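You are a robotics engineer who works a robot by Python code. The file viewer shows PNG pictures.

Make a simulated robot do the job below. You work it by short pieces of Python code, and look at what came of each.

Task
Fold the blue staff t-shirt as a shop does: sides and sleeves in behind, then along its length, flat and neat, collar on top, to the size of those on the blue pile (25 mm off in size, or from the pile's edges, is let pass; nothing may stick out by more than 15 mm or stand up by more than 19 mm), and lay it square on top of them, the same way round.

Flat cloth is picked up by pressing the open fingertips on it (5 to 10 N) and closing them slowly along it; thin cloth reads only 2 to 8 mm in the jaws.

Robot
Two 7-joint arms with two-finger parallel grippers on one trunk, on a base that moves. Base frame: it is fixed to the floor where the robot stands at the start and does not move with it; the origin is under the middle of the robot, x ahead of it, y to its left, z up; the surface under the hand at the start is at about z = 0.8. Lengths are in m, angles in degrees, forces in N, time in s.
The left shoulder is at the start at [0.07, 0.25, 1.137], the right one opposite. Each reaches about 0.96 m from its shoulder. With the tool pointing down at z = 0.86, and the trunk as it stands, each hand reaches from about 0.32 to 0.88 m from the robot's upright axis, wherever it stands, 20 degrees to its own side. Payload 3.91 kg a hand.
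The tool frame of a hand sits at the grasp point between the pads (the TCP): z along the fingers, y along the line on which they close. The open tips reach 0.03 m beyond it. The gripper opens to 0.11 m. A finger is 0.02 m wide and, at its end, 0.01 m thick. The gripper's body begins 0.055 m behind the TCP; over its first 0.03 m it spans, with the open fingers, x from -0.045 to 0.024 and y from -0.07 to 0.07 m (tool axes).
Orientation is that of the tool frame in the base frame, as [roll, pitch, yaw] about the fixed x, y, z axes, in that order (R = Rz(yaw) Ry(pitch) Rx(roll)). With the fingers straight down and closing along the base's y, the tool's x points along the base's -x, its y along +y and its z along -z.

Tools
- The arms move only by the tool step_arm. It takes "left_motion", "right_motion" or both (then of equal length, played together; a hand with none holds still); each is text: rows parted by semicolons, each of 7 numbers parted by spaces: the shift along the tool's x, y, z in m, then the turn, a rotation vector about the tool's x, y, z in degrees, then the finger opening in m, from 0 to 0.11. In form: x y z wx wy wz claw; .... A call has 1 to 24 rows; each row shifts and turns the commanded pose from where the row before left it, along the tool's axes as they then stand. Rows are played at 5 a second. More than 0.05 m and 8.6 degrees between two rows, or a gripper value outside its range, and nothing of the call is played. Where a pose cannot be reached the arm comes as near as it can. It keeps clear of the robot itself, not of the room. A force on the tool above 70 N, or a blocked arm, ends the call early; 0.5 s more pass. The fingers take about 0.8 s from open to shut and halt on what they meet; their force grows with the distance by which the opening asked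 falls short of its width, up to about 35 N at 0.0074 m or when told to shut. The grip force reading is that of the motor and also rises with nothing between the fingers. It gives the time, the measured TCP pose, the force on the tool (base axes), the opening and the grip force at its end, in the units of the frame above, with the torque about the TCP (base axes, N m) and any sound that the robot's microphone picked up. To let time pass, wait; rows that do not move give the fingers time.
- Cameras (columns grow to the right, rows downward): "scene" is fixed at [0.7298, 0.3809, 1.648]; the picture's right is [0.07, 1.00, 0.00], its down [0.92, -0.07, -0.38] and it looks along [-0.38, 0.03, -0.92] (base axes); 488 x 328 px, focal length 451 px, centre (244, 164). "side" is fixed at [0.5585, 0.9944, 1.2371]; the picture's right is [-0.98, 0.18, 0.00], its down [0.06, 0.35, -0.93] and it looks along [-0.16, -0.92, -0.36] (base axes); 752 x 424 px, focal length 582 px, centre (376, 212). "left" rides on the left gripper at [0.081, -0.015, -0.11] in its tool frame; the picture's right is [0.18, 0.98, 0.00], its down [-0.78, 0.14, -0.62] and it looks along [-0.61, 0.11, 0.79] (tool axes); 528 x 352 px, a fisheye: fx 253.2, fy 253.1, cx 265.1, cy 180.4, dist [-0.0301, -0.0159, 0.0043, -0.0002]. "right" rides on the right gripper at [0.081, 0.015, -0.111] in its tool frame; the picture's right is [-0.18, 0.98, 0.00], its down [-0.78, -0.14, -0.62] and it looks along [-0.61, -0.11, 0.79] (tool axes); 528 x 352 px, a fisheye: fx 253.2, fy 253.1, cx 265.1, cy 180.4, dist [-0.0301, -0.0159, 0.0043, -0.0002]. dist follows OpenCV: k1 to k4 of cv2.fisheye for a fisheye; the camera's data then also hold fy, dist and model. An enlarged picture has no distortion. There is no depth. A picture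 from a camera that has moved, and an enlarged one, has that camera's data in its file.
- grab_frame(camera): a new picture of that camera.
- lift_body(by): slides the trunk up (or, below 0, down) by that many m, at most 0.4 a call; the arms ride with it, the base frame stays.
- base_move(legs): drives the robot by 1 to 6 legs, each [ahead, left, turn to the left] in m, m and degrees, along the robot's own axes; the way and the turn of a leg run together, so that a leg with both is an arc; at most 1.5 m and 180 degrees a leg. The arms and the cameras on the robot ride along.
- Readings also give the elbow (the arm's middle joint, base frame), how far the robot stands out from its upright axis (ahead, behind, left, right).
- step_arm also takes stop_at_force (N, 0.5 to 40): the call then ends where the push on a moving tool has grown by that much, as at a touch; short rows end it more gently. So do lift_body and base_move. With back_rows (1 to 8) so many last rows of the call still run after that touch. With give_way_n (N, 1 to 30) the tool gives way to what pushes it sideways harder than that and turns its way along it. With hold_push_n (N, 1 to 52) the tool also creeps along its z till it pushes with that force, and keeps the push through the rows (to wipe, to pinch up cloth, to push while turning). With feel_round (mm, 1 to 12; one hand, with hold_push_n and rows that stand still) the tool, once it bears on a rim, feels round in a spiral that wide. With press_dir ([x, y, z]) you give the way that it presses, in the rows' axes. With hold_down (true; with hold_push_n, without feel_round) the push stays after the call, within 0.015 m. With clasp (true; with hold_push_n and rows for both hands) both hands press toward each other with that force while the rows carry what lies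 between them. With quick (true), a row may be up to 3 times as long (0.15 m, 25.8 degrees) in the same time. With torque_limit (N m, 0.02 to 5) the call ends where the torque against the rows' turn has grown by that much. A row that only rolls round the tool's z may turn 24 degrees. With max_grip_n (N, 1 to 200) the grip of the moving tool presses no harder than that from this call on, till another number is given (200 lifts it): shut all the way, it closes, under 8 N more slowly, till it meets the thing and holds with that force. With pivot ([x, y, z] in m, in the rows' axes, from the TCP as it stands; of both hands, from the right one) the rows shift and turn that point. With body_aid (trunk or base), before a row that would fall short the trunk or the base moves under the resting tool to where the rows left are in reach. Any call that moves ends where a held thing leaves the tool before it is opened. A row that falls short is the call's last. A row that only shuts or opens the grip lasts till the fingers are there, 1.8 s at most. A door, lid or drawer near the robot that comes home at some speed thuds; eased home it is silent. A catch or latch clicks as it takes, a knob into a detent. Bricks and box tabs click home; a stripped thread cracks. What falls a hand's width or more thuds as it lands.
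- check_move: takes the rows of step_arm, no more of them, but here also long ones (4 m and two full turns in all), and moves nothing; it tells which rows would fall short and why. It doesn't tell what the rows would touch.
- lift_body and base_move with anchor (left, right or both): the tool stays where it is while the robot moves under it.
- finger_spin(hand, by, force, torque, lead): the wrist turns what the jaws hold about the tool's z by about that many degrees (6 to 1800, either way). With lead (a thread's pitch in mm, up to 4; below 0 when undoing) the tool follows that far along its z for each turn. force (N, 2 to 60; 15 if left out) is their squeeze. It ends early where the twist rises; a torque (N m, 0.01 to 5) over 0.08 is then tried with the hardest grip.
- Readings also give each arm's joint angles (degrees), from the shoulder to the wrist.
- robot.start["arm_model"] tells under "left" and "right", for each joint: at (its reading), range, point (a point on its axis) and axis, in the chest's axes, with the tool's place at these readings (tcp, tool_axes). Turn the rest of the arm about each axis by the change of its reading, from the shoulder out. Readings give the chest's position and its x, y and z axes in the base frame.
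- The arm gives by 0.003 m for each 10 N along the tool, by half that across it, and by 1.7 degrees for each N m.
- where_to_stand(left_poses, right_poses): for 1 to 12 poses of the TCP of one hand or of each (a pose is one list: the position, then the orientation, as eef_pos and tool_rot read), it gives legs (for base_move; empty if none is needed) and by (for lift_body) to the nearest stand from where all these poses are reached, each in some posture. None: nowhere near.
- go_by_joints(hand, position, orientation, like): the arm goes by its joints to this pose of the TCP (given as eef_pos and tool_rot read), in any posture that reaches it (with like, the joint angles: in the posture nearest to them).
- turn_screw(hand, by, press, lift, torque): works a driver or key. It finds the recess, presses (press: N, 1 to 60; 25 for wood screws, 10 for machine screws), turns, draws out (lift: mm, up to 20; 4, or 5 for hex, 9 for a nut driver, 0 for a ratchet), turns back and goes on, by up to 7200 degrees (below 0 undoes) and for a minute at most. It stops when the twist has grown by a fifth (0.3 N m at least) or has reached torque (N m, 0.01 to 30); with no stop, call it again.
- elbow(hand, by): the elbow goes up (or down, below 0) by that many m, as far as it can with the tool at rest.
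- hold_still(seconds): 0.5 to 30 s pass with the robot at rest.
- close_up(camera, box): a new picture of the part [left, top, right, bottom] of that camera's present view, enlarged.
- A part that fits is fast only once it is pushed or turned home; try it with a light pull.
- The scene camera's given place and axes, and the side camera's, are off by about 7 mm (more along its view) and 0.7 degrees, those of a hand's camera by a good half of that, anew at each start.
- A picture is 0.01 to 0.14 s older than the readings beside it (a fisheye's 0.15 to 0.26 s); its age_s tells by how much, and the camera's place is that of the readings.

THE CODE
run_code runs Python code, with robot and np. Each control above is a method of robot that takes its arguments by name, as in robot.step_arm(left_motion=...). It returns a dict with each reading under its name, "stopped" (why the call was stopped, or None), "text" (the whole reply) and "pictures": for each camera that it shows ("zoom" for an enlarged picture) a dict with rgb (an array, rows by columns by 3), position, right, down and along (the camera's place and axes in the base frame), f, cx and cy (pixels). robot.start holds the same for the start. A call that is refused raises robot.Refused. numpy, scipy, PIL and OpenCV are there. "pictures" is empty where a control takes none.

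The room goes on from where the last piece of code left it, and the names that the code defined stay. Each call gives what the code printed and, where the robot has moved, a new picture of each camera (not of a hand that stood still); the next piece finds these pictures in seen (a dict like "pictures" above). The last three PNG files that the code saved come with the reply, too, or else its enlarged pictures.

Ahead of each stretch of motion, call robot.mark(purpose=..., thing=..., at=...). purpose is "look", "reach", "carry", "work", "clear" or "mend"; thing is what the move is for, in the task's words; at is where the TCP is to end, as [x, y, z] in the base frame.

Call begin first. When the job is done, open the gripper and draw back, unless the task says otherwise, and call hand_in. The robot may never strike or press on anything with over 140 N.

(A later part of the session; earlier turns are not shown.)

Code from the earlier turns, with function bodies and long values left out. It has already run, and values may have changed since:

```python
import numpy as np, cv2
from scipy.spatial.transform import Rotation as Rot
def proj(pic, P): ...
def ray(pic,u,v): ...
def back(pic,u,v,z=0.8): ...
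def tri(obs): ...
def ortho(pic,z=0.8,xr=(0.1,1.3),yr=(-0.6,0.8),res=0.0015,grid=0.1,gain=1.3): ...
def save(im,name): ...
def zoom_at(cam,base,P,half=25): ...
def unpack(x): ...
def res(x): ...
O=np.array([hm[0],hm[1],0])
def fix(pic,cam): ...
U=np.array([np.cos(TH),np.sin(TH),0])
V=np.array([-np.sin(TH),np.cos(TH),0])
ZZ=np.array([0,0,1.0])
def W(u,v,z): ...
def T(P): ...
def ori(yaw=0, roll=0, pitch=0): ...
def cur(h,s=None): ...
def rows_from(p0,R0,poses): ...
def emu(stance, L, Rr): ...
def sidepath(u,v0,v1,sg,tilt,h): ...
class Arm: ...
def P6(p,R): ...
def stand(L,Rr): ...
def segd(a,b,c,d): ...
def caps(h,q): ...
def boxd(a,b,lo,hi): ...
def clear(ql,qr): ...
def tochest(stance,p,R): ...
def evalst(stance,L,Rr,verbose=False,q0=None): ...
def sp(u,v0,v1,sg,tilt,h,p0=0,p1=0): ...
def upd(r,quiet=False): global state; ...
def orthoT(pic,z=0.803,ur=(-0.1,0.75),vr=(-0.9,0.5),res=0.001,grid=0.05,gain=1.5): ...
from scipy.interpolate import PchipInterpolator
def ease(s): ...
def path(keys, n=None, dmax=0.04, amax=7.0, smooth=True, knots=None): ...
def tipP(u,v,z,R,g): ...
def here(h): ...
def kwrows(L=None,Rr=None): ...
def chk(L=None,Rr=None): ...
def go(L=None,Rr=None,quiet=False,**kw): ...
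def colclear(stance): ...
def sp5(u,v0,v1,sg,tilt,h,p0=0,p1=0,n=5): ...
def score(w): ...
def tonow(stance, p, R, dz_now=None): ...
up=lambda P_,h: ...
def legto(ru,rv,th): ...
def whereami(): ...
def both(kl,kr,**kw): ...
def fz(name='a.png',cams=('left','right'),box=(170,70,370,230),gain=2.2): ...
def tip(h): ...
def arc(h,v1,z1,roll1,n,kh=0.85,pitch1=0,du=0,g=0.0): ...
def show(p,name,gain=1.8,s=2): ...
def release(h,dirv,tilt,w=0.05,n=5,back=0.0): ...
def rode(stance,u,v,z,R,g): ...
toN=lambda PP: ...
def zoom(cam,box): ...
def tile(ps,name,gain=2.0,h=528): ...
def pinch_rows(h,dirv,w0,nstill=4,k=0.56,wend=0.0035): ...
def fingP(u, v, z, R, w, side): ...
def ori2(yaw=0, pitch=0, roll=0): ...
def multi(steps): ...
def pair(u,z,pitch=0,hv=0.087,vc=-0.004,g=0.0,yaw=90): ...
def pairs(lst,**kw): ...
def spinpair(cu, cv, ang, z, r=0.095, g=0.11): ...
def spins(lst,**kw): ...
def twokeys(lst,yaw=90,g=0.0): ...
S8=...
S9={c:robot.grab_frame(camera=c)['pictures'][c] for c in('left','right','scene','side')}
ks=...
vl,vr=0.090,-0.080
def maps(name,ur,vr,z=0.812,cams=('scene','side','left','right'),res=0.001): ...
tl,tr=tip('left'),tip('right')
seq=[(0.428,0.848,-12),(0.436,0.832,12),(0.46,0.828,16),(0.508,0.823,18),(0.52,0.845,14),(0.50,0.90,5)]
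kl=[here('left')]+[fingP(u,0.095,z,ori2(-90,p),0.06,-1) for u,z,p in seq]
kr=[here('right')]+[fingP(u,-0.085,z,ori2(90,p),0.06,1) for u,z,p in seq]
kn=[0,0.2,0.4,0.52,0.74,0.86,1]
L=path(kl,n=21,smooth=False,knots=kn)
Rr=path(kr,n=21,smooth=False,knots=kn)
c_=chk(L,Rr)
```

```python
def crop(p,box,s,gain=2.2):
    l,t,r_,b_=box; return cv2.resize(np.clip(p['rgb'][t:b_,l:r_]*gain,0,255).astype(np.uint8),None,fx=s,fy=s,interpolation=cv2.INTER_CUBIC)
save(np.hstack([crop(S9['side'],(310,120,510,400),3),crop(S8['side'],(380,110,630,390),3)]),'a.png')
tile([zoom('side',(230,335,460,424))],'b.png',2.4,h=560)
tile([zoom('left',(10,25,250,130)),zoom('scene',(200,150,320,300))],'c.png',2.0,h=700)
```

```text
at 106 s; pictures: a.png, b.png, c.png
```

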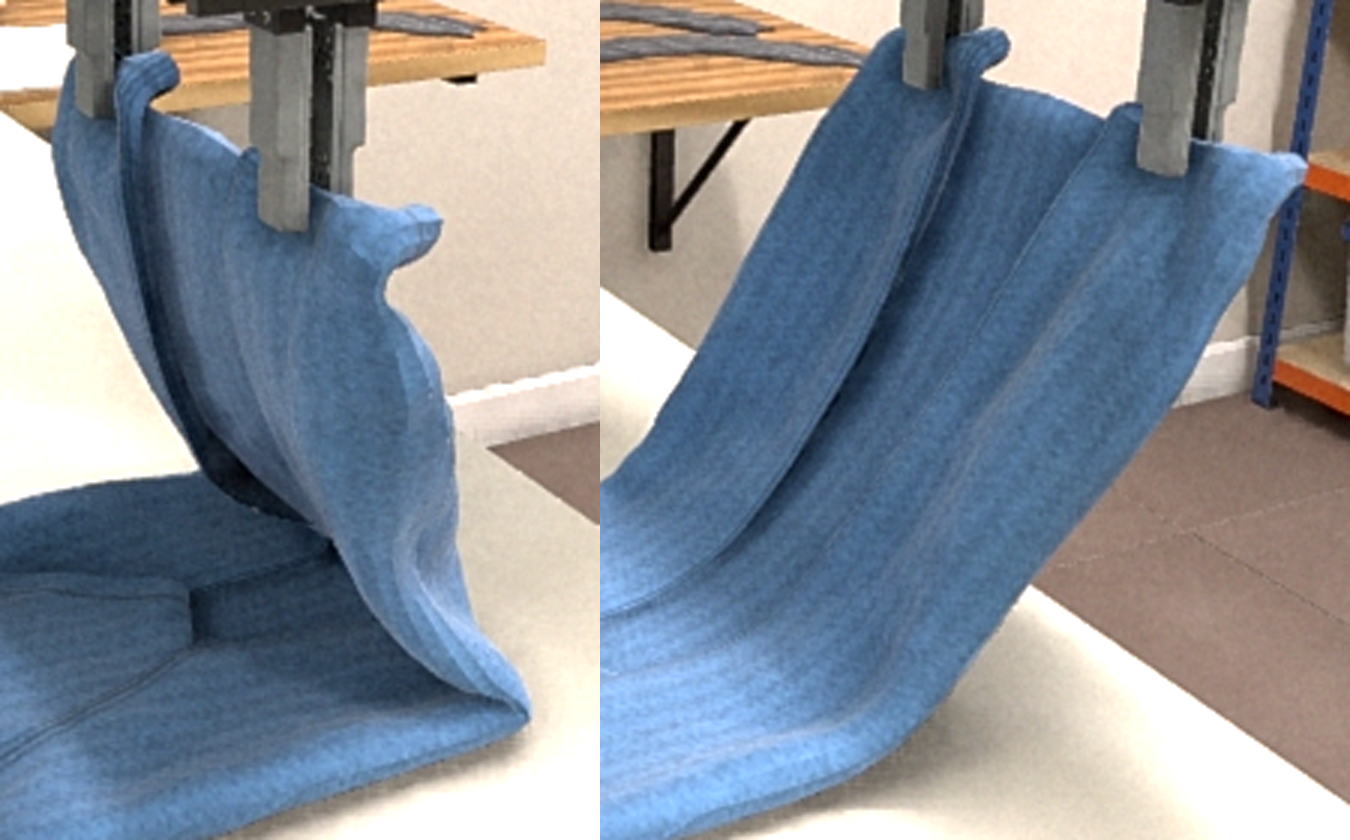

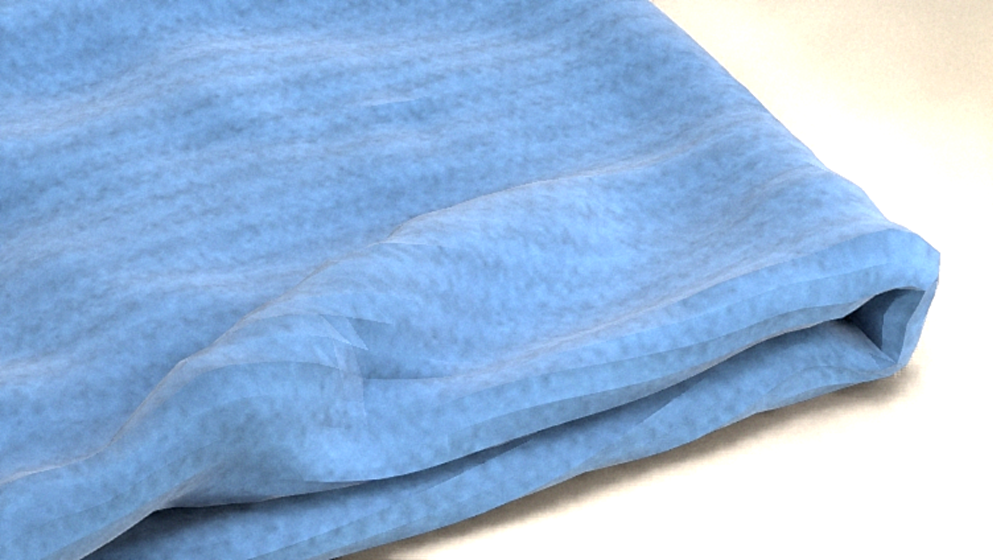

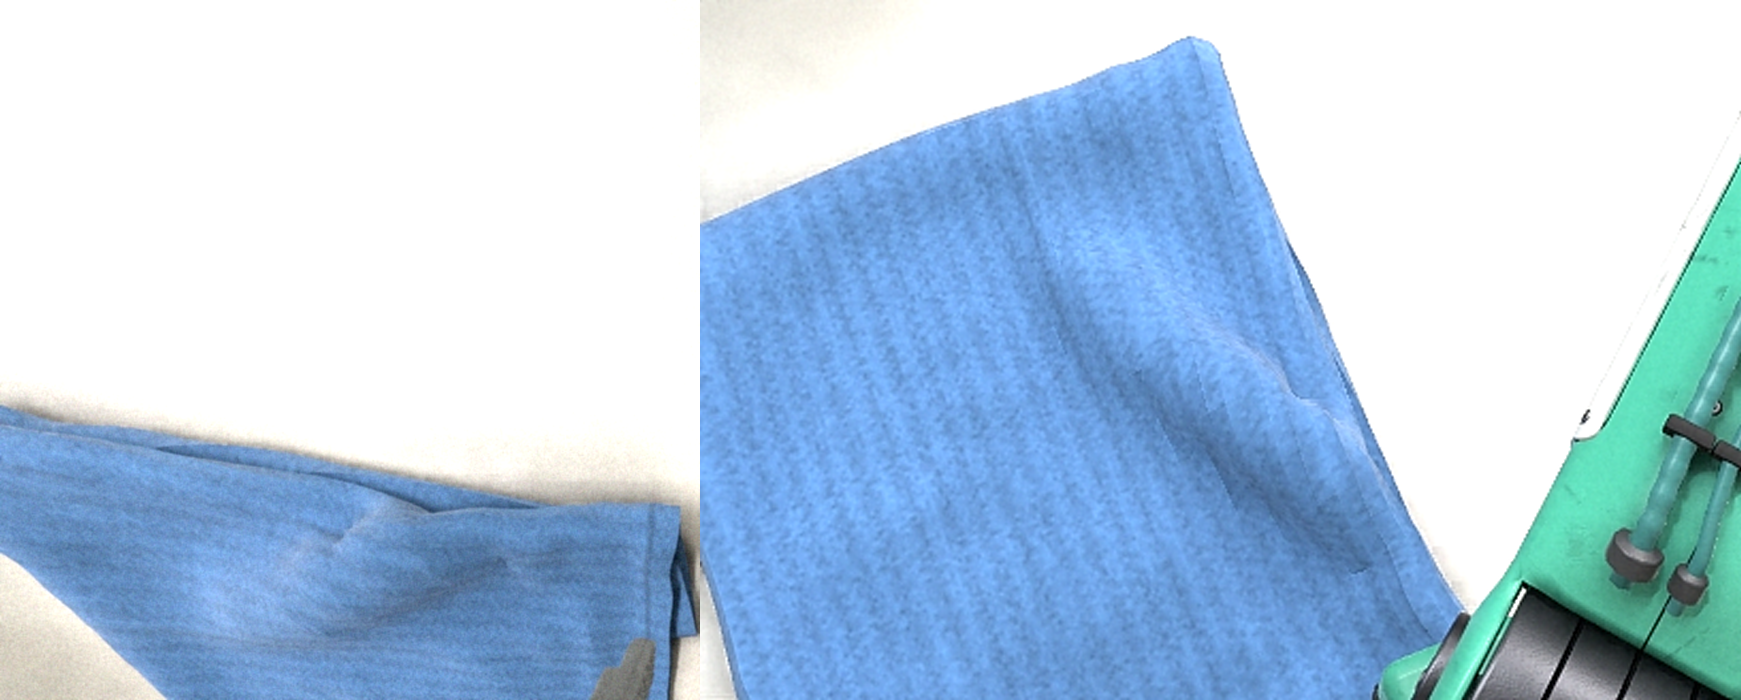

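```python
zl=zoom('left',(185,25,285,125)); zr=zoom('right',(270,40,400,225)); zs=zoom('side',(115,300,215,424))
print(np.round(T(zl['position']),3),np.round(T(zr['position']),3))
tile([zl,zr,zs],'a.png',2.6,h=620)
save(np.vstack([np.hstack([orthoT(p,z=z,ur=(0.44,0.56),vr=(-0.17,0.18),res=0.0005,gain=2.6,grid=0.025) for p in(zl,zr)]) for z in(0.803,0.822)]),'b.png')
# heights by matching the cloth's weave between the two fixed cameras and the hand cameras
ZS=[fix(zoom('scene',(120,145,330,328)),'scene'),fix(zoom('side',(120,255,460,424)),'side')]
def gray(p): return cv2.cvtColor(p['rgb'],cv2.COLOR_RGB2GRAY).astype(np.float32)
def warp(p,z,ur,vr,res):
    us=np.arange(ur[1],ur[0],-res); vs=np.arange(vr[1],vr[0],-res); A_,B_=np.meshgrid(us,vs,indexing='ij')
    uv=proj(p,O+A_[...,None]*U+B_[...,None]*V+z*ZZ).astype(np.float32)
    return cv2.remap(gray(p),uv[...,0]-0.5,uv[...,1]-0.5,cv2.INTER_LINEAR)
def hp(im,s1=1.2,s2=5): return cv2.GaussianBlur(im,(0,0),s1)-cv2.GaussianBlur(im,(0,0),s2)
def sweep(pa,pb,ur,vr,zs_,res=0.001,win=7,du=(0,)):
    best=None
    for d in du:
        sc=[]
        for z in zs_:
            a=hp(warp(pa,z,ur,vr,res)); b=hp(warp(pb,z,(ur[0]+d,ur[1]+d),vr,res))[:a.shape[0],:a.shape[1]]
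            if b.shape!=a.shape: b=cv2.copyMakeBorder(b,0,a.shape[0]-b.shape[0],0,a.shape[1]-b.shape[1],cv2.BORDER_REPLICATE)
            a=np.clip(a,-3,3); b=np.clip(b,-3,3)
            G_=lambda x:cv2.GaussianBlur(x,(0,0),win); sc.append(G_(a*b)/np.sqrt(G_(a*a)*G_(b*b)+1e-3))
        sc=np.array(sc); m=sc.max(0).mean()
        if best is None or m>best[0]: best=(m,d,sc)
    m,d,sc=best; return np.array(zs_)[sc.argmax(0)],sc.max(0),d,m
def hshow(H,Q,name,z0=0.8,z1=0.86,qmin=0.35,s=2):
    im=cv2.applyColorMap(np.clip((H-z0)/(z1-z0)*255,0,255).astype(np.uint8),cv2.COLORMAP_TURBO)[...,::-1].copy(); im[Q<qmin]=60
    im=cv2.resize(im,None,fx=s,fy=s,interpolation=cv2.INTER_NEAREST)
    for i in range(10,H.shape[0],20):
        for j in range(10,H.shape[1],20):
            if Q[i,j]>=qmin: cv2.putText(im,'%d'%round((H[i,j]-0.8)*1000),(j*s-9,i*s+4),0,0.42,(0,0,0),1)
    save(im,name)
H,Q,d,m=sweep(ZS[0],ZS[1],(0.15,0.52),(-0.15,0.16),np.arange(0.8,0.865,0.001),du=np.arange(-0.004,0.0041,0.001)); print(d,m)
hshow(H,Q,'c.png')
```

```text
[0.503 0.175 1.041] [ 0.503 -0.165  1.042]
0.004 0.50886273
at 106 s; pictures: b.png, c.png
```

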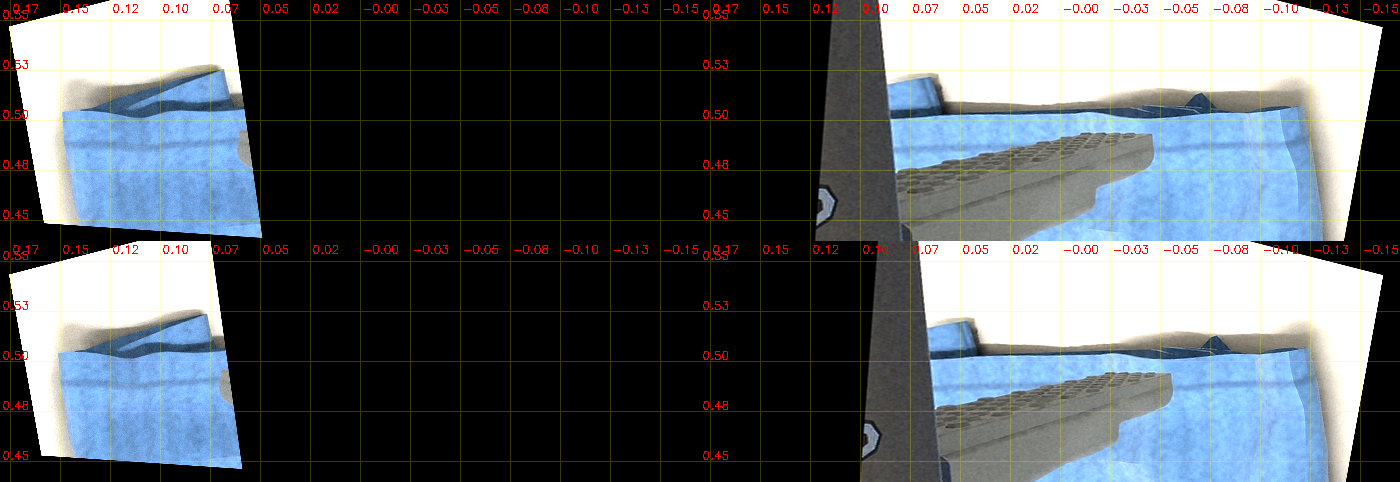

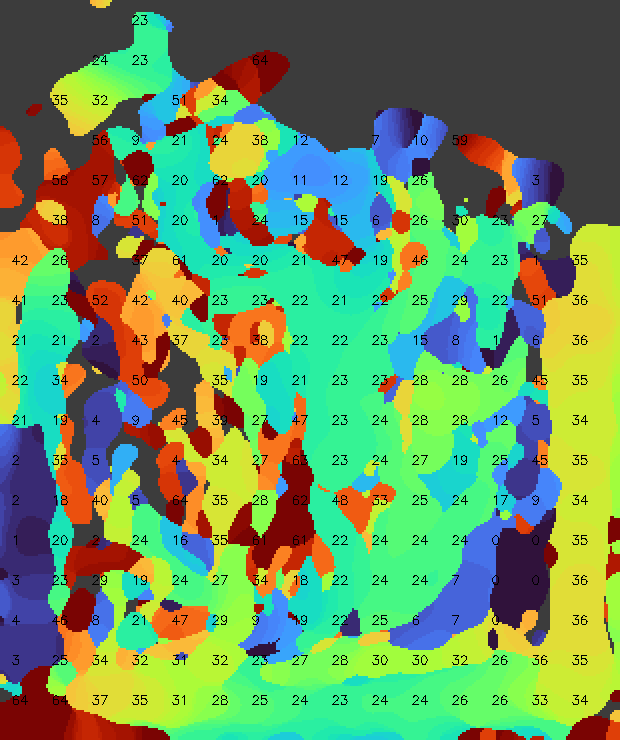

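```python
def spinpath(keys,n,r=0.10,g=0.11,smooth=True):
    K=np.array(keys,float); t=np.linspace(0,1,len(K)) ; s=np.arange(1,n+1)/n
    if smooth: s=0.5*s+0.5*ease(s)
    X=PchipInterpolator(t,K)(s) if len(K)>2 else K[0]+s[:,None]*(K[1]-K[0])
    P_=[spinpair(*x[:4],r=(x[4] if len(x)>4 else r),g=(x[5] if len(x)>5 else g)) for x in X]
    return [x[0] for x in P_],[x[1] for x in P_]
L,Rr=spinpath([(0.53,0.005,0,0.902,0.09,0.06),(0.45,0.005,-33,0.90,0.10,0.08),(0.36,0.006,-66,0.89,0.10,0.10),(0.317,0.006,-89,0.865,0.10,0.11),(0.315,0.006,-90,0.832,0.10,0.11)],20)
# blend out the small pitch the hands still have
for PP,h in((L,'left'),(Rr,'right')):
    R0=cur(h)[1]; Rv=ori2(-90 if h=='left' else 90); dR=(R0*Rv.inv()).as_rotvec()
    for i in range(5):
        p,R,g=PP[i]; PP[i]=(p,Rot.from_rotvec(dR*(1-(i+1)/6))*R,g)
print(max(np.degrees((x[1].inv()*y[1]).magnitude()) for x,y in zip(L,L[1:])))
c_=chk(L,Rr)
L2,R2=spinpath([(0.315,0.006,-90,0.812),(0.28,0.003,0,0.812),(0.23,0,90,0.812)],6); L3,R3=spinpath([(0.23,0,90,0.812),(0.097,0,90,0.812)],2)
print(robot.check_move(**kwrows(L[1::2]+L2+L3,Rr[1::2]+R2+R3))['text'])
if 'every row' in c_['text']:
    robot.mark(purpose='reach',thing='folded blue t-shirt',at=list(L[-1][0]))
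    go(L,Rr)
```

```text
8.377610315691983
every row is in reach
every row is in reach
t 110.3 stopped None
  left tip uvz [0.4153 0.0057 0.8325] F [-0.5, 0.1, 0.4] w 0.1099 gf 0.0 q [70.9, 13.6, -99.0, 78.1, 73.7, -73.5, -111.9]
  right tip uvz [0.2152 0.0061 0.8329] F [0.0, 0.0, 0.0] w 0.1096 gf 0.0 q [64.3, 18.3, -102.4, 109.9, 59.6, -80.3, 97.3]
at 110 s; pictures: scene, right, left, side
```

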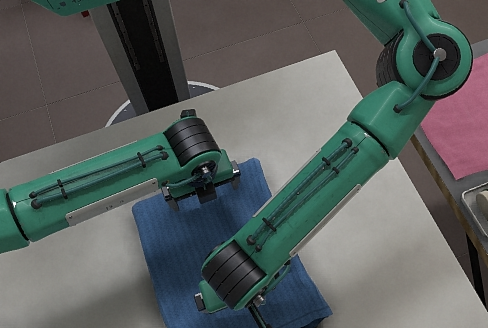

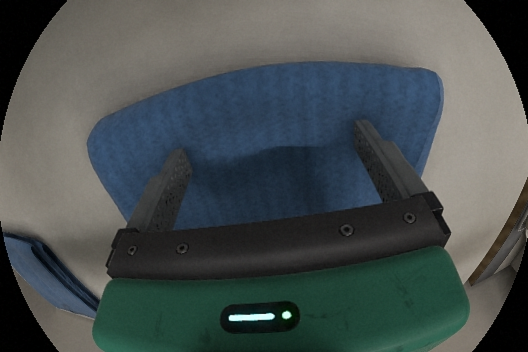

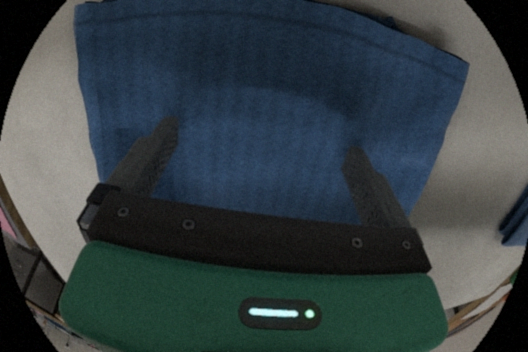

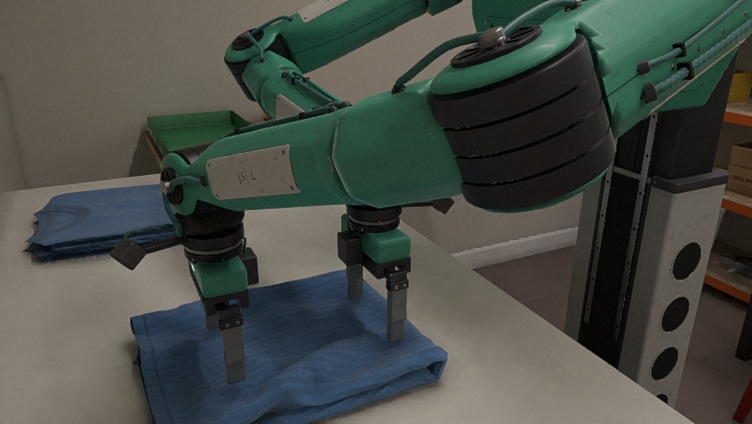

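```python
z0=0.8325
P_=[spinpair(0.315,0.006,-90,z,r=0.10) for z in(z0-0.005,z0-0.010,z0-0.010,z0-0.010,z0-0.010,z0-0.010,z0-0.010)]
P_+=[spinpair(0.315,0.006,-90+a,z0-0.010,r=0.10) for a in(2,6,12,19,26,32,35)]
L=[x[0] for x in P_]; Rr=[x[1] for x in P_]
robot.mark(purpose='work',thing='folded blue t-shirt, turn it round on the table',at=list(W(0.0,0,0.84)))
r=go(L,Rr,hold_push_n=4)
tile([zoom('side',(100,230,520,424))],'a.png',2.2,h=650)
```

```text
t 113.6 stopped None
  left tip uvz [0.3968 0.0632 0.81  ] F [1.0, -0.7, 3.8] w 0.1099 gf 0.1 q [66.1, 22.0, -95.9, 84.7, 68.3, -73.3, -77.8]
  right tip uvz [ 0.2329 -0.0511  0.8111] F [-1.0, 0.8, 2.9] w 0.1096 gf 0.0 q [68.5, 25.1, -109.2, 110.6, 60.1, -71.9, 58.6]
at 114 s; pictures: scene, right, left, side, a.png
```

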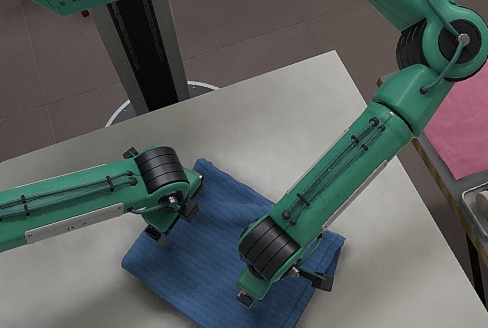

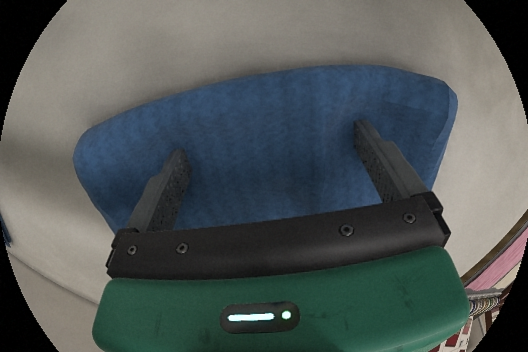

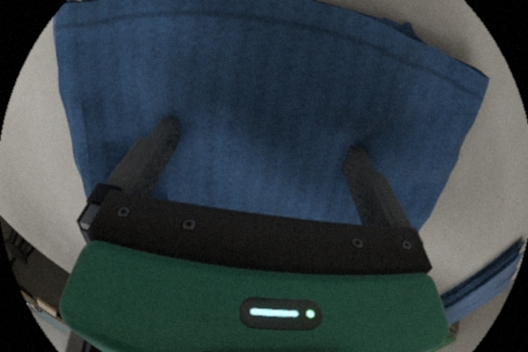

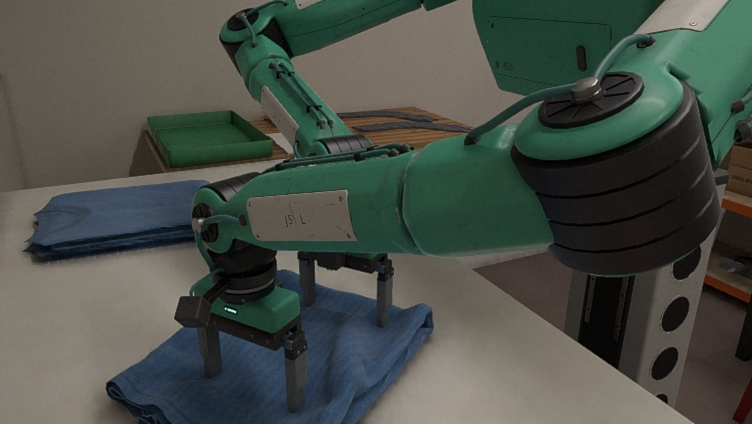

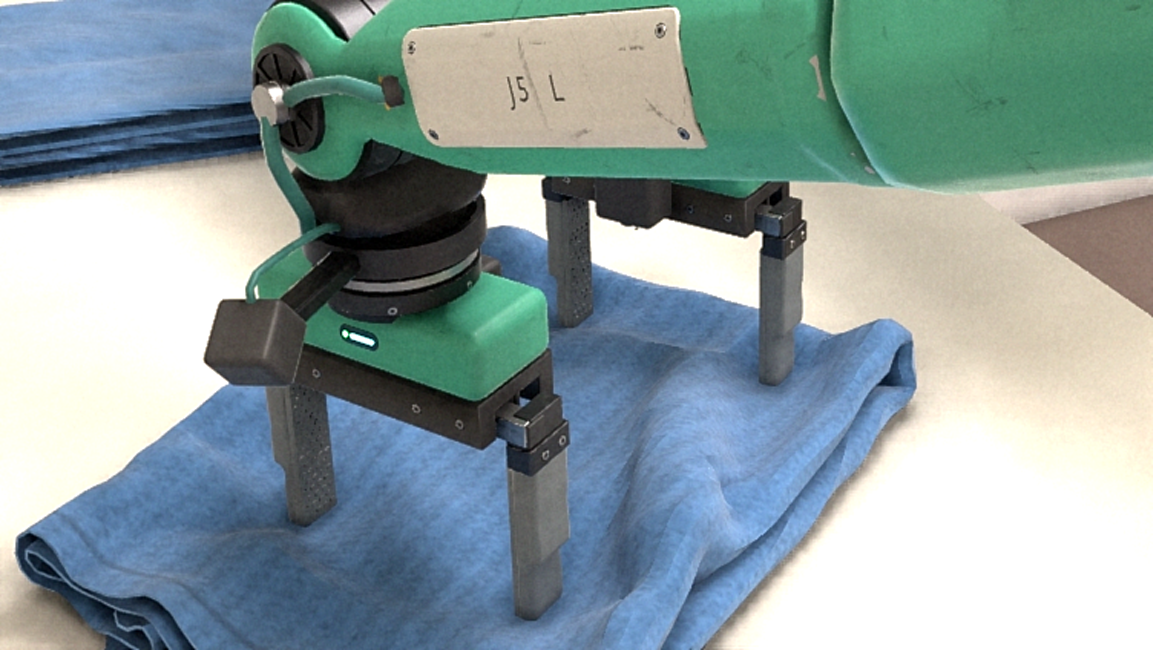

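```python
def keepz(PP,h):
    z=cur(h)[0][2]; return [(np.array([p[0],p[1],z]),R,g) for p,R,g in PP]
L,Rr=spinpath([(0.315,0.006,-55,0.81),(0.285,0.003,17.5,0.81),(0.225,0.0,90,0.81)],23)
L=keepz(L,'left'); Rr=keepz(Rr,'right')
print(max(np.degrees((x[1].inv()*y[1]).magnitude()) for x,y in zip(L,L[1:])))
c_=chk(L,Rr)
if 'every row' in c_['text']:
    r=go(L,Rr,hold_push_n=4)
    tile([zoom('side',(220,230,600,424))],'a.png',2.2,h=650)
    S12=maps('c.png',(-0.05,0.45),(-0.18,0.18),z=0.82)
```

```text
7.877455412180471
every row is in reach
t 119.0 stopped None
  left tip uvz [0.1252 0.0024 0.8078] F [1.5, 1.9, 3.4] w 0.1099 gf 0.1 q [29.9, 19.5, -79.5, 117.9, 33.4, -102.4, 85.7]
  right tip uvz [ 0.3262 -0.0013  0.8106] F [-0.2, -1.8, 4.4] w 0.1096 gf 0.2 q [79.6, 12.4, -117.9, 91.9, 77.0, -61.2, -94.1]
at 120 s; pictures: scene, right, left, side, a.png, c.png
```

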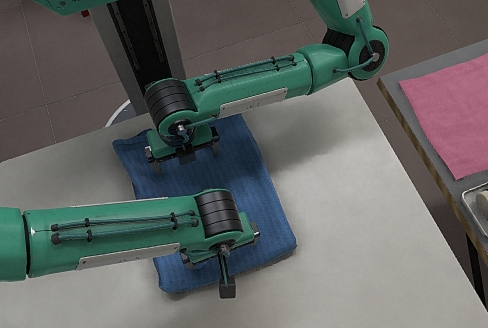

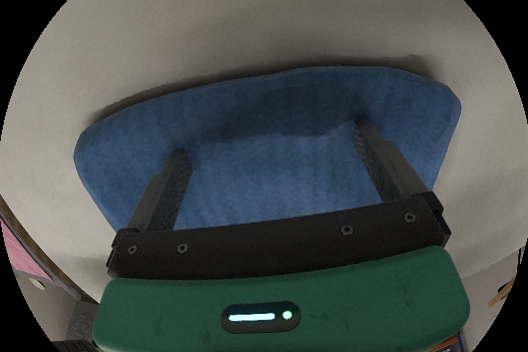

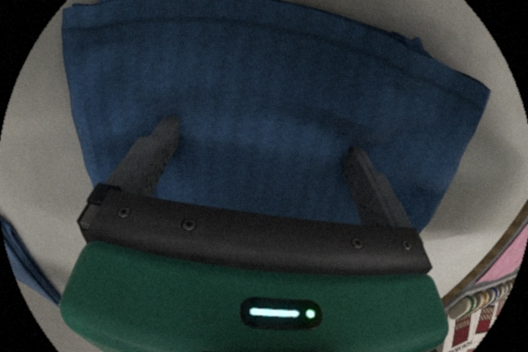

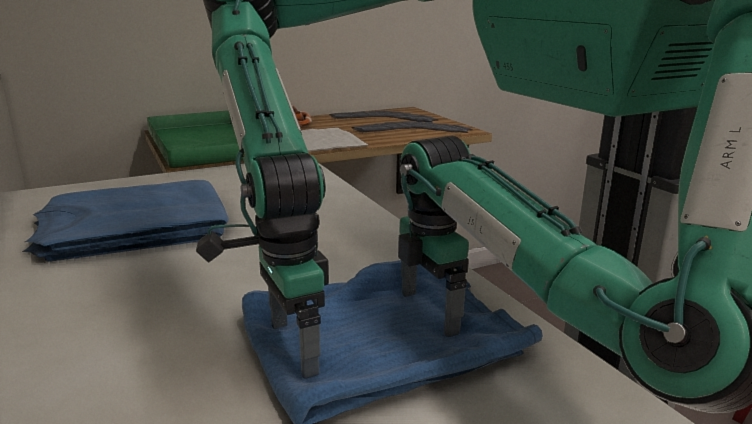

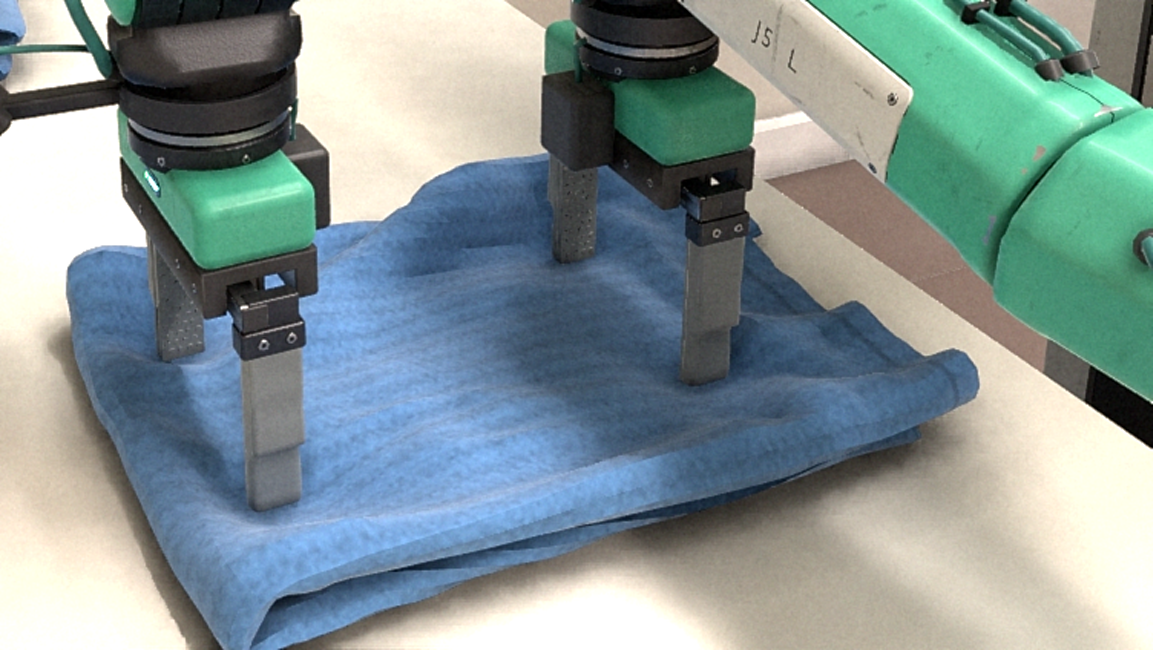

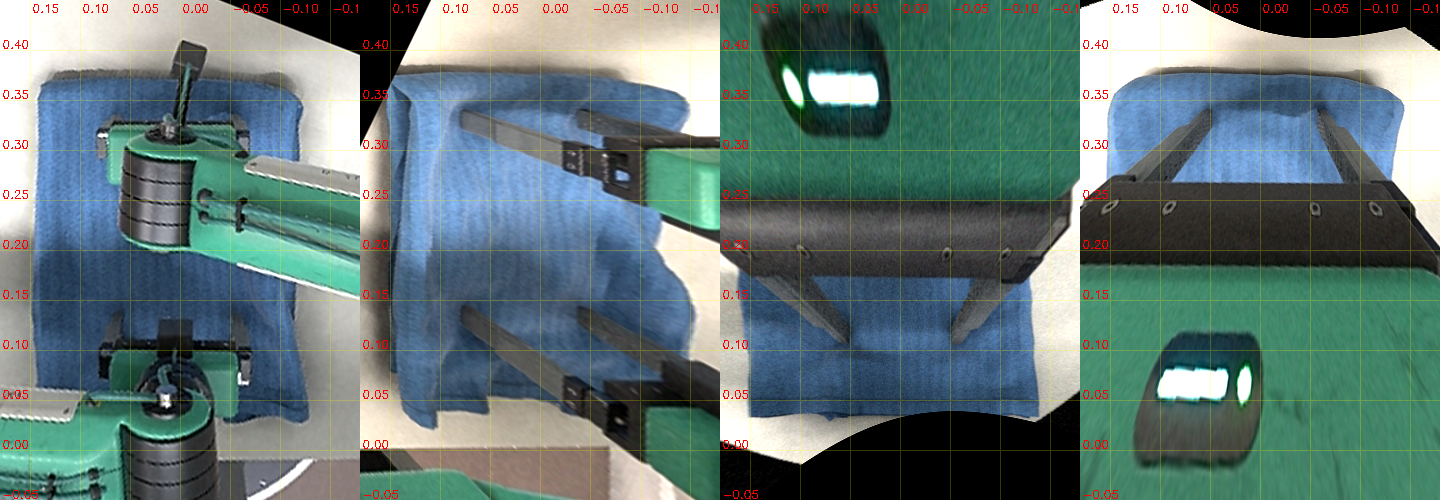

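```python
n=9; ss=[0.5*s+0.5*ease(s) for s in np.arange(1,n+1)/n]
L=[(cur('left')[0]-U*0.115*s,cur('left')[1],0.11) for s in ss]; Rr=[(cur('right')[0]-U*0.115*s,cur('right')[1],0.11) for s in ss]
c_=chk(L,Rr)
if 'every row' in c_['text']:
    r=go(L,Rr,hold_push_n=4); print(np.round(T(r['left_elbow']),3))
    tile([zoom('side',(330,230,680,424))],'a.png',2.2,h=650)
    S13=maps('c.png',(-0.12,0.33),(-0.18,0.18),z=0.815,cams=('scene','side','left'))
```

```text
every row is in reach
t 125.3 stopped None
  left tip uvz [0.0101 0.0013 0.8065] F [2.2, 1.1, 4.5] w 0.1099 gf 0.1 q [20.9, 18.7, -88.2, 126.2, 22.1, -107.1, 94.4]
  right tip uvz [ 2.120e-01 -2.000e-04  8.101e-01] F [1.3, 0.2, 4.5] w 0.1096 gf 0.1 q [77.3, 12.9, -120.2, 108.4, 65.4, -64.3, -75.1]
[0.029 0.359 0.938]
at 126 s; pictures: scene, right, left, side, a.png, c.png
```

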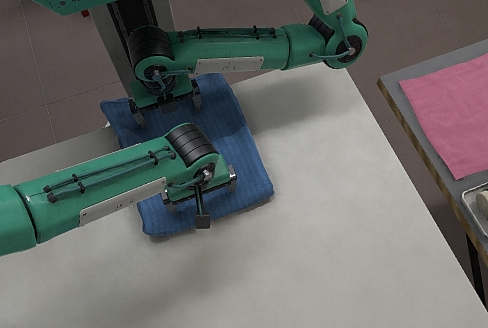

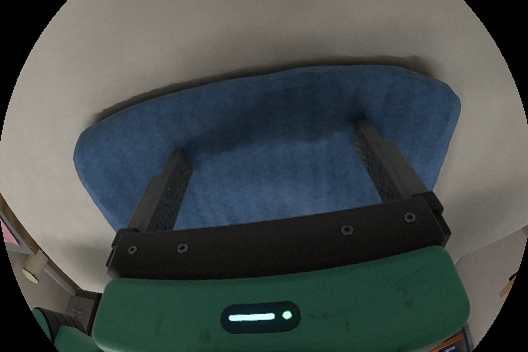

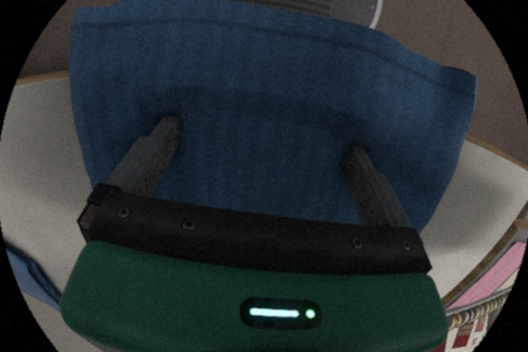

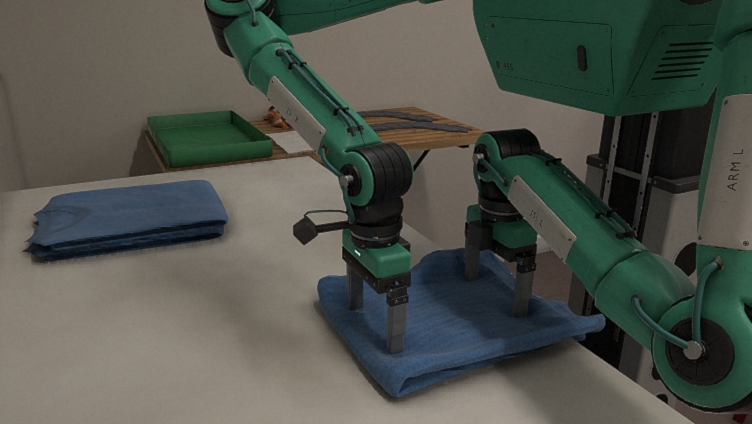

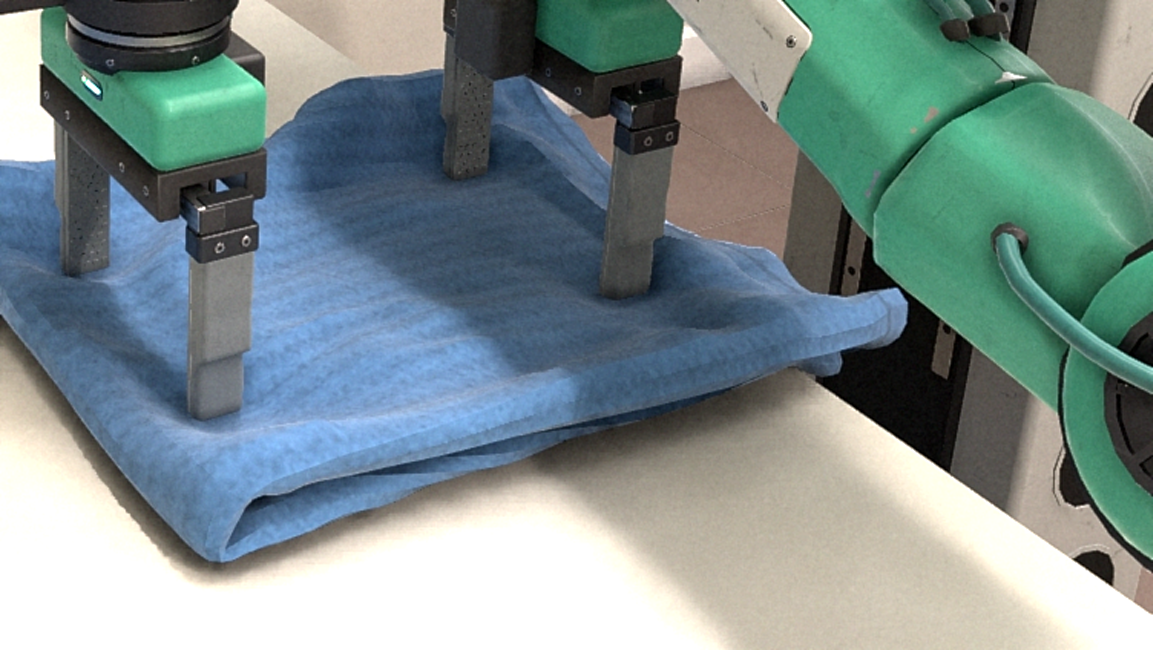

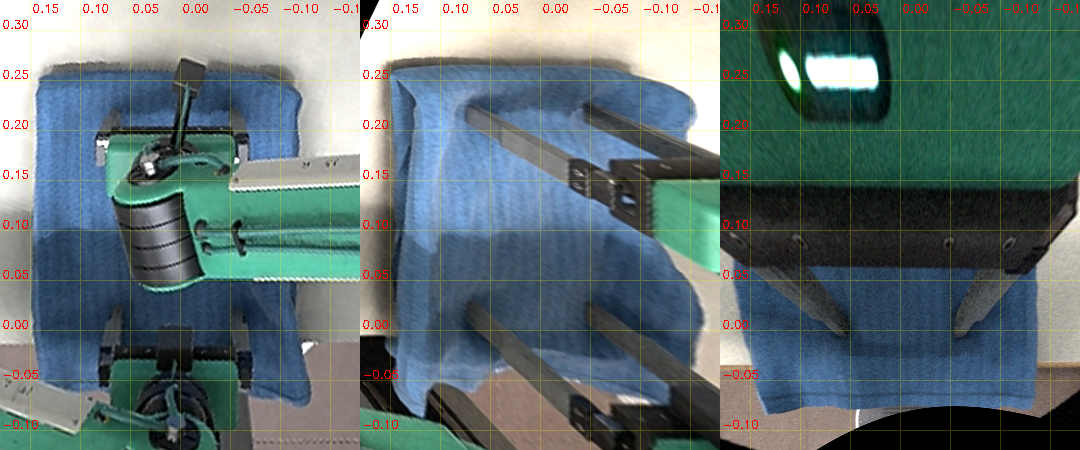

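```python
C3=(-0.58,0.008,0,0.16)
a_,b_=pair(-0.13,0.95,70,hv=0.105,vc=0.008,g=0.06)
kl=[here('left'),(cur('left')[0]+0.045*ZZ,cur('left')[1],0.11),tipP(0.11,0.095,0.915,ori2(-45,22),0.085),(*tonow(C3,a_[0],a_[1]),0.06)]
kr=[here('right'),(cur('right')[0]+0.045*ZZ,cur('right')[1],0.11),tipP(0.26,-0.075,0.915,ori2(135,22),0.085),(*tonow(C3,b_[0],b_[1]),0.06)]
kn=[0,0.12,0.52,1]
L=path(kl,n=22,smooth=False,knots=kn); Rr=path(kr,n=22,smooth=False,knots=kn)
print(max(np.degrees((x[1].inv()*y[1]).magnitude()) for PP in(L,Rr) for x,y in zip(PP,PP[1:])))
c_=chk(L,Rr)
nxt=pairs([(-0.13,0.82,90),(-0.04,0.808,90),(-0.02,0.95,80),(0.1,1.08,65),(0.26,1.1,45)],hv=0.105,vc=0.008)
print(robot.check_move(**kwrows(L[1::2]+[(*tonow(C3,p,R),g) for p,R,g in nxt[0]],Rr[1::2]+[(*tonow(C3,p,R),g) for p,R,g in nxt[1]]))['text'])
if 'every row' in c_['text']:
    robot.mark(purpose='clear',thing='folded blue t-shirt',at=list(L[-1][0]))
    go(L,Rr)
    tile([zoom('side',(300,230,650,424))],'a.png',2.2,h=650)
```

```text
6.138192385463431
left hand would fall short: row 3, 4, 5, 6, 7, 8, 9, 10, 11, 12 (row 3: the arm would meet the robot's body; short by 0.005 m and 1.0 degrees; another posture of the arm reaches the last pose; with body_aid the robot looks for a place from which the rows are in reach)
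left hand would fall short: row 2, 3, 4, 5, 6, 7, 8, 9, 10 (row 2: the arm would meet the robot's body; short by 0.016 m and 5.0 degrees; another posture of the arm reaches the last pose; with body_aid the robot looks for a place from which the rows are in reach)
at 130 s; pictures: scene, side
```

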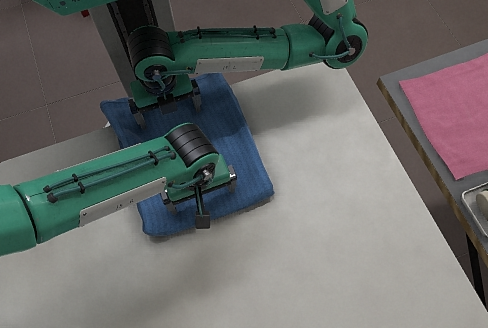

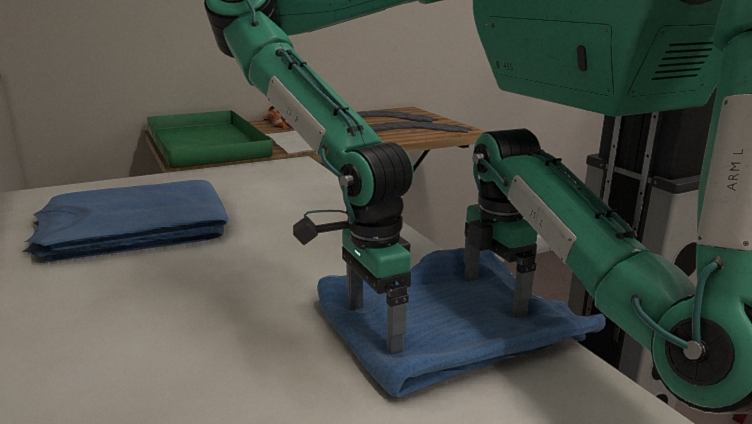

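```python
a_,b_=pair(-0.13,0.94,65,hv=0.105,vc=0.008,g=0.06)
kl=[here('left'),(cur('left')[0]+0.036*ZZ+0.004*U,cur('left')[1],0.11),tipP(0.07,0.04,0.868,ori2(-15,0),0.10),tipP(0.17,0.10,0.895,ori2(-52,12),0.085),(*tonow(C3,a_[0],a_[1]),0.06)]
kr=[here('right'),(cur('right')[0]+0.036*ZZ+0.004*U,cur('right')[1],0.11),tipP(0.26,-0.04,0.875,ori2(165,0),0.10),tipP(0.28,-0.085,0.895,ori2(128,12),0.085),(*tonow(C3,b_[0],b_[1]),0.06)]
kn=[0,0.13,0.28,0.56,1]
L=path(kl,n=20,smooth=False,knots=kn); Rr=path(kr,n=20,smooth=False,knots=kn)
print(max(np.degrees((x[1].inv()*y[1]).magnitude()) for PP in(L,Rr) for x,y in zip(PP,PP[1:])))
c_=chk(L,Rr)
print(robot.check_move(**kwrows(L[1::2]+[(*tonow(C3,p,R),g) for p,R,g in nxt[0]],Rr[1::2]+[(*tonow(C3,p,R),g) for p,R,g in nxt[1]]))['text'])
if 'every row' in c_['text']:
    robot.mark(purpose='clear',thing='folded blue t-shirt',at=list(L[-1][0]))
    go(L,Rr)
    robot.mark(purpose='reach',thing='folded blue t-shirt, open end',at=list(W(-0.07,0.11,0.81)))
    r=upd(robot.base_move(legs=[legto(*C3[:3])])); print(whereami())
    tile([zoom('side',(300,230,650,424))],'a.png',2.2,h=650)
```

```text
7.313148190106975
every row is in reach
every row is in reach
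t 138.8 stopped None
  left tip uvz [0.2722 0.106  0.9382] F [-0.7, 0.4, -0.2] w 0.0597 gf 0.2 q [67.2, 28.3, -124.4, 132.2, -14.0, -106.5, 26.6]
  right tip uvz [ 0.2717 -0.1042  0.9383] F [-0.5, -0.2, -0.9] w 0.0594 gf 0.1 q [61.7, 30.9, -118.7, 132.2, -17.8, -105.5, 20.9]
t 141.9 stopped None
  left tip uvz [-0.1184  0.1115  0.9381] F [-0.7, 0.4, 0.0] w 0.0597 gf 0.1 q [67.1, 28.3, -124.4, 132.2, -14.3, -106.5, 26.7]
  right tip uvz [-0.119  -0.0988  0.9383] F [-0.5, 0.0, -1.0] w 0.0594 gf 0.1 q [61.7, 30.9, -118.7, 132.2, -17.8, -105.4, 20.9]
(array([-0.5711,  0.0049]), np.float64(0.1), 0.16)
at 142 s; pictures: scene, right, left, side, a.png
```

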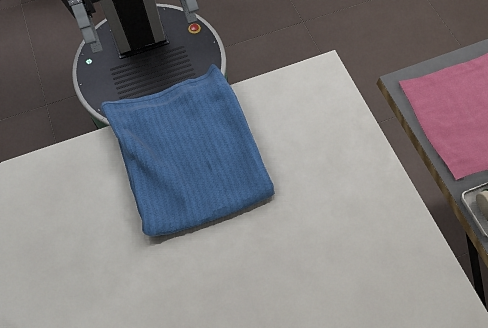

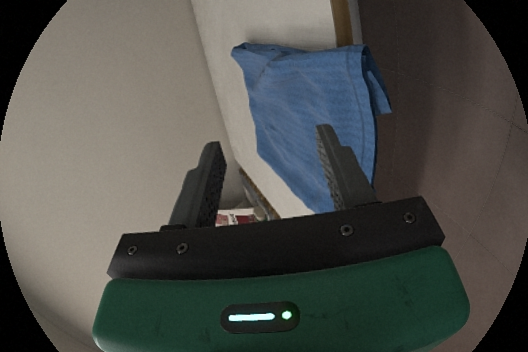

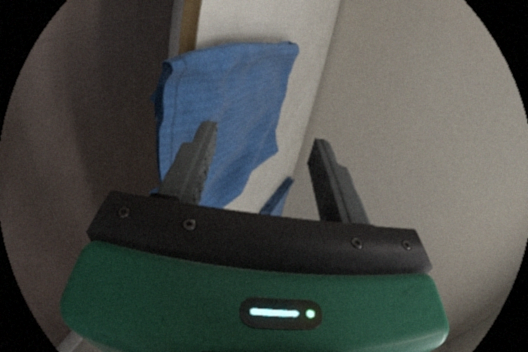

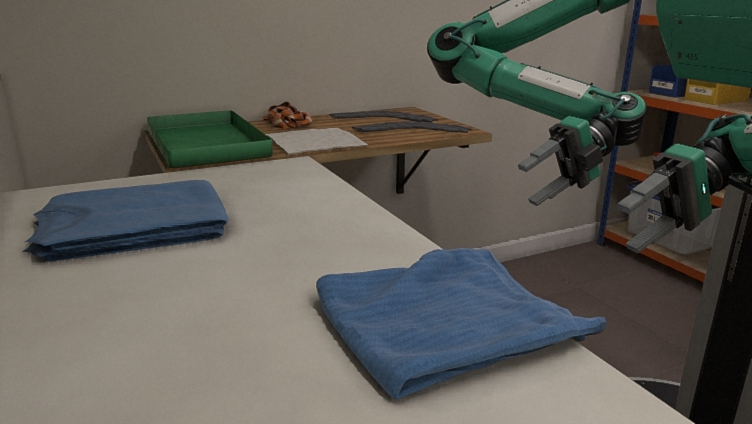

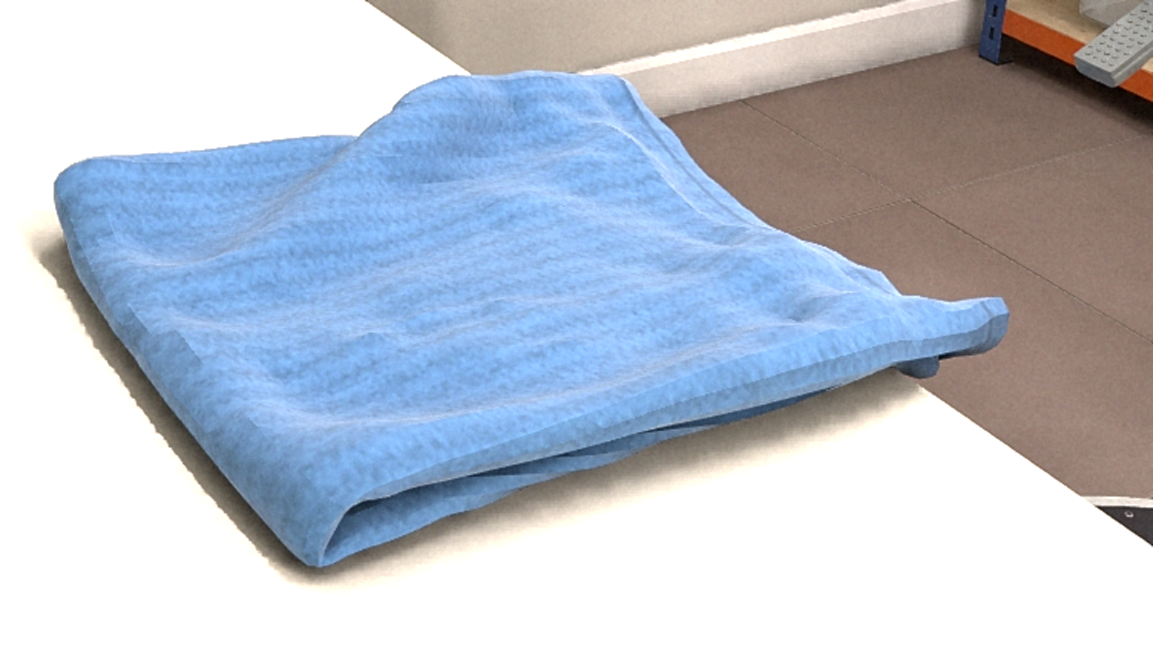

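```python
a_,b_=pair(-0.135,0.812,90,hv=0.105,vc=0.012,g=0.05)
L,Rr=both([here('left'),a_],[here('right'),b_],dmax=0.025,amax=5)
c_=chk(L,Rr)
if 'every row' in c_['text']:
    go(L,Rr)
    ZE={'left':zoom('left',(170,20,370,220)),'right':zoom('right',(160,20,360,220)),'scene':fix(zoom('scene',(90,50,240,150)),'scene'),'side':fix(zoom('side',(460,240,640,360)),'side')}
    tile([ZE['left'],ZE['right']],'a.png',2.2,h=750); tile([ZE['scene'],ZE['side']],'b.png',1.8,h=520)
```

```text
every row is in reach
t 144.1 stopped None
  left tip uvz [-0.1356  0.1168  0.8122] F [-0.8, -0.1, -0.4] w 0.0505 gf 0.1 q [35.0, 28.8, -114.7, 100.7, -61.0, -100.6, 27.8]
  right tip uvz [-0.1361 -0.0929  0.8124] F [-0.9, -0.4, -1.0] w 0.0505 gf 0.1 q [33.9, 27.6, -113.2, 100.1, -61.4, -100.2, 26.3]
at 144 s; pictures: scene, right, left, side, a.png, b.png
```

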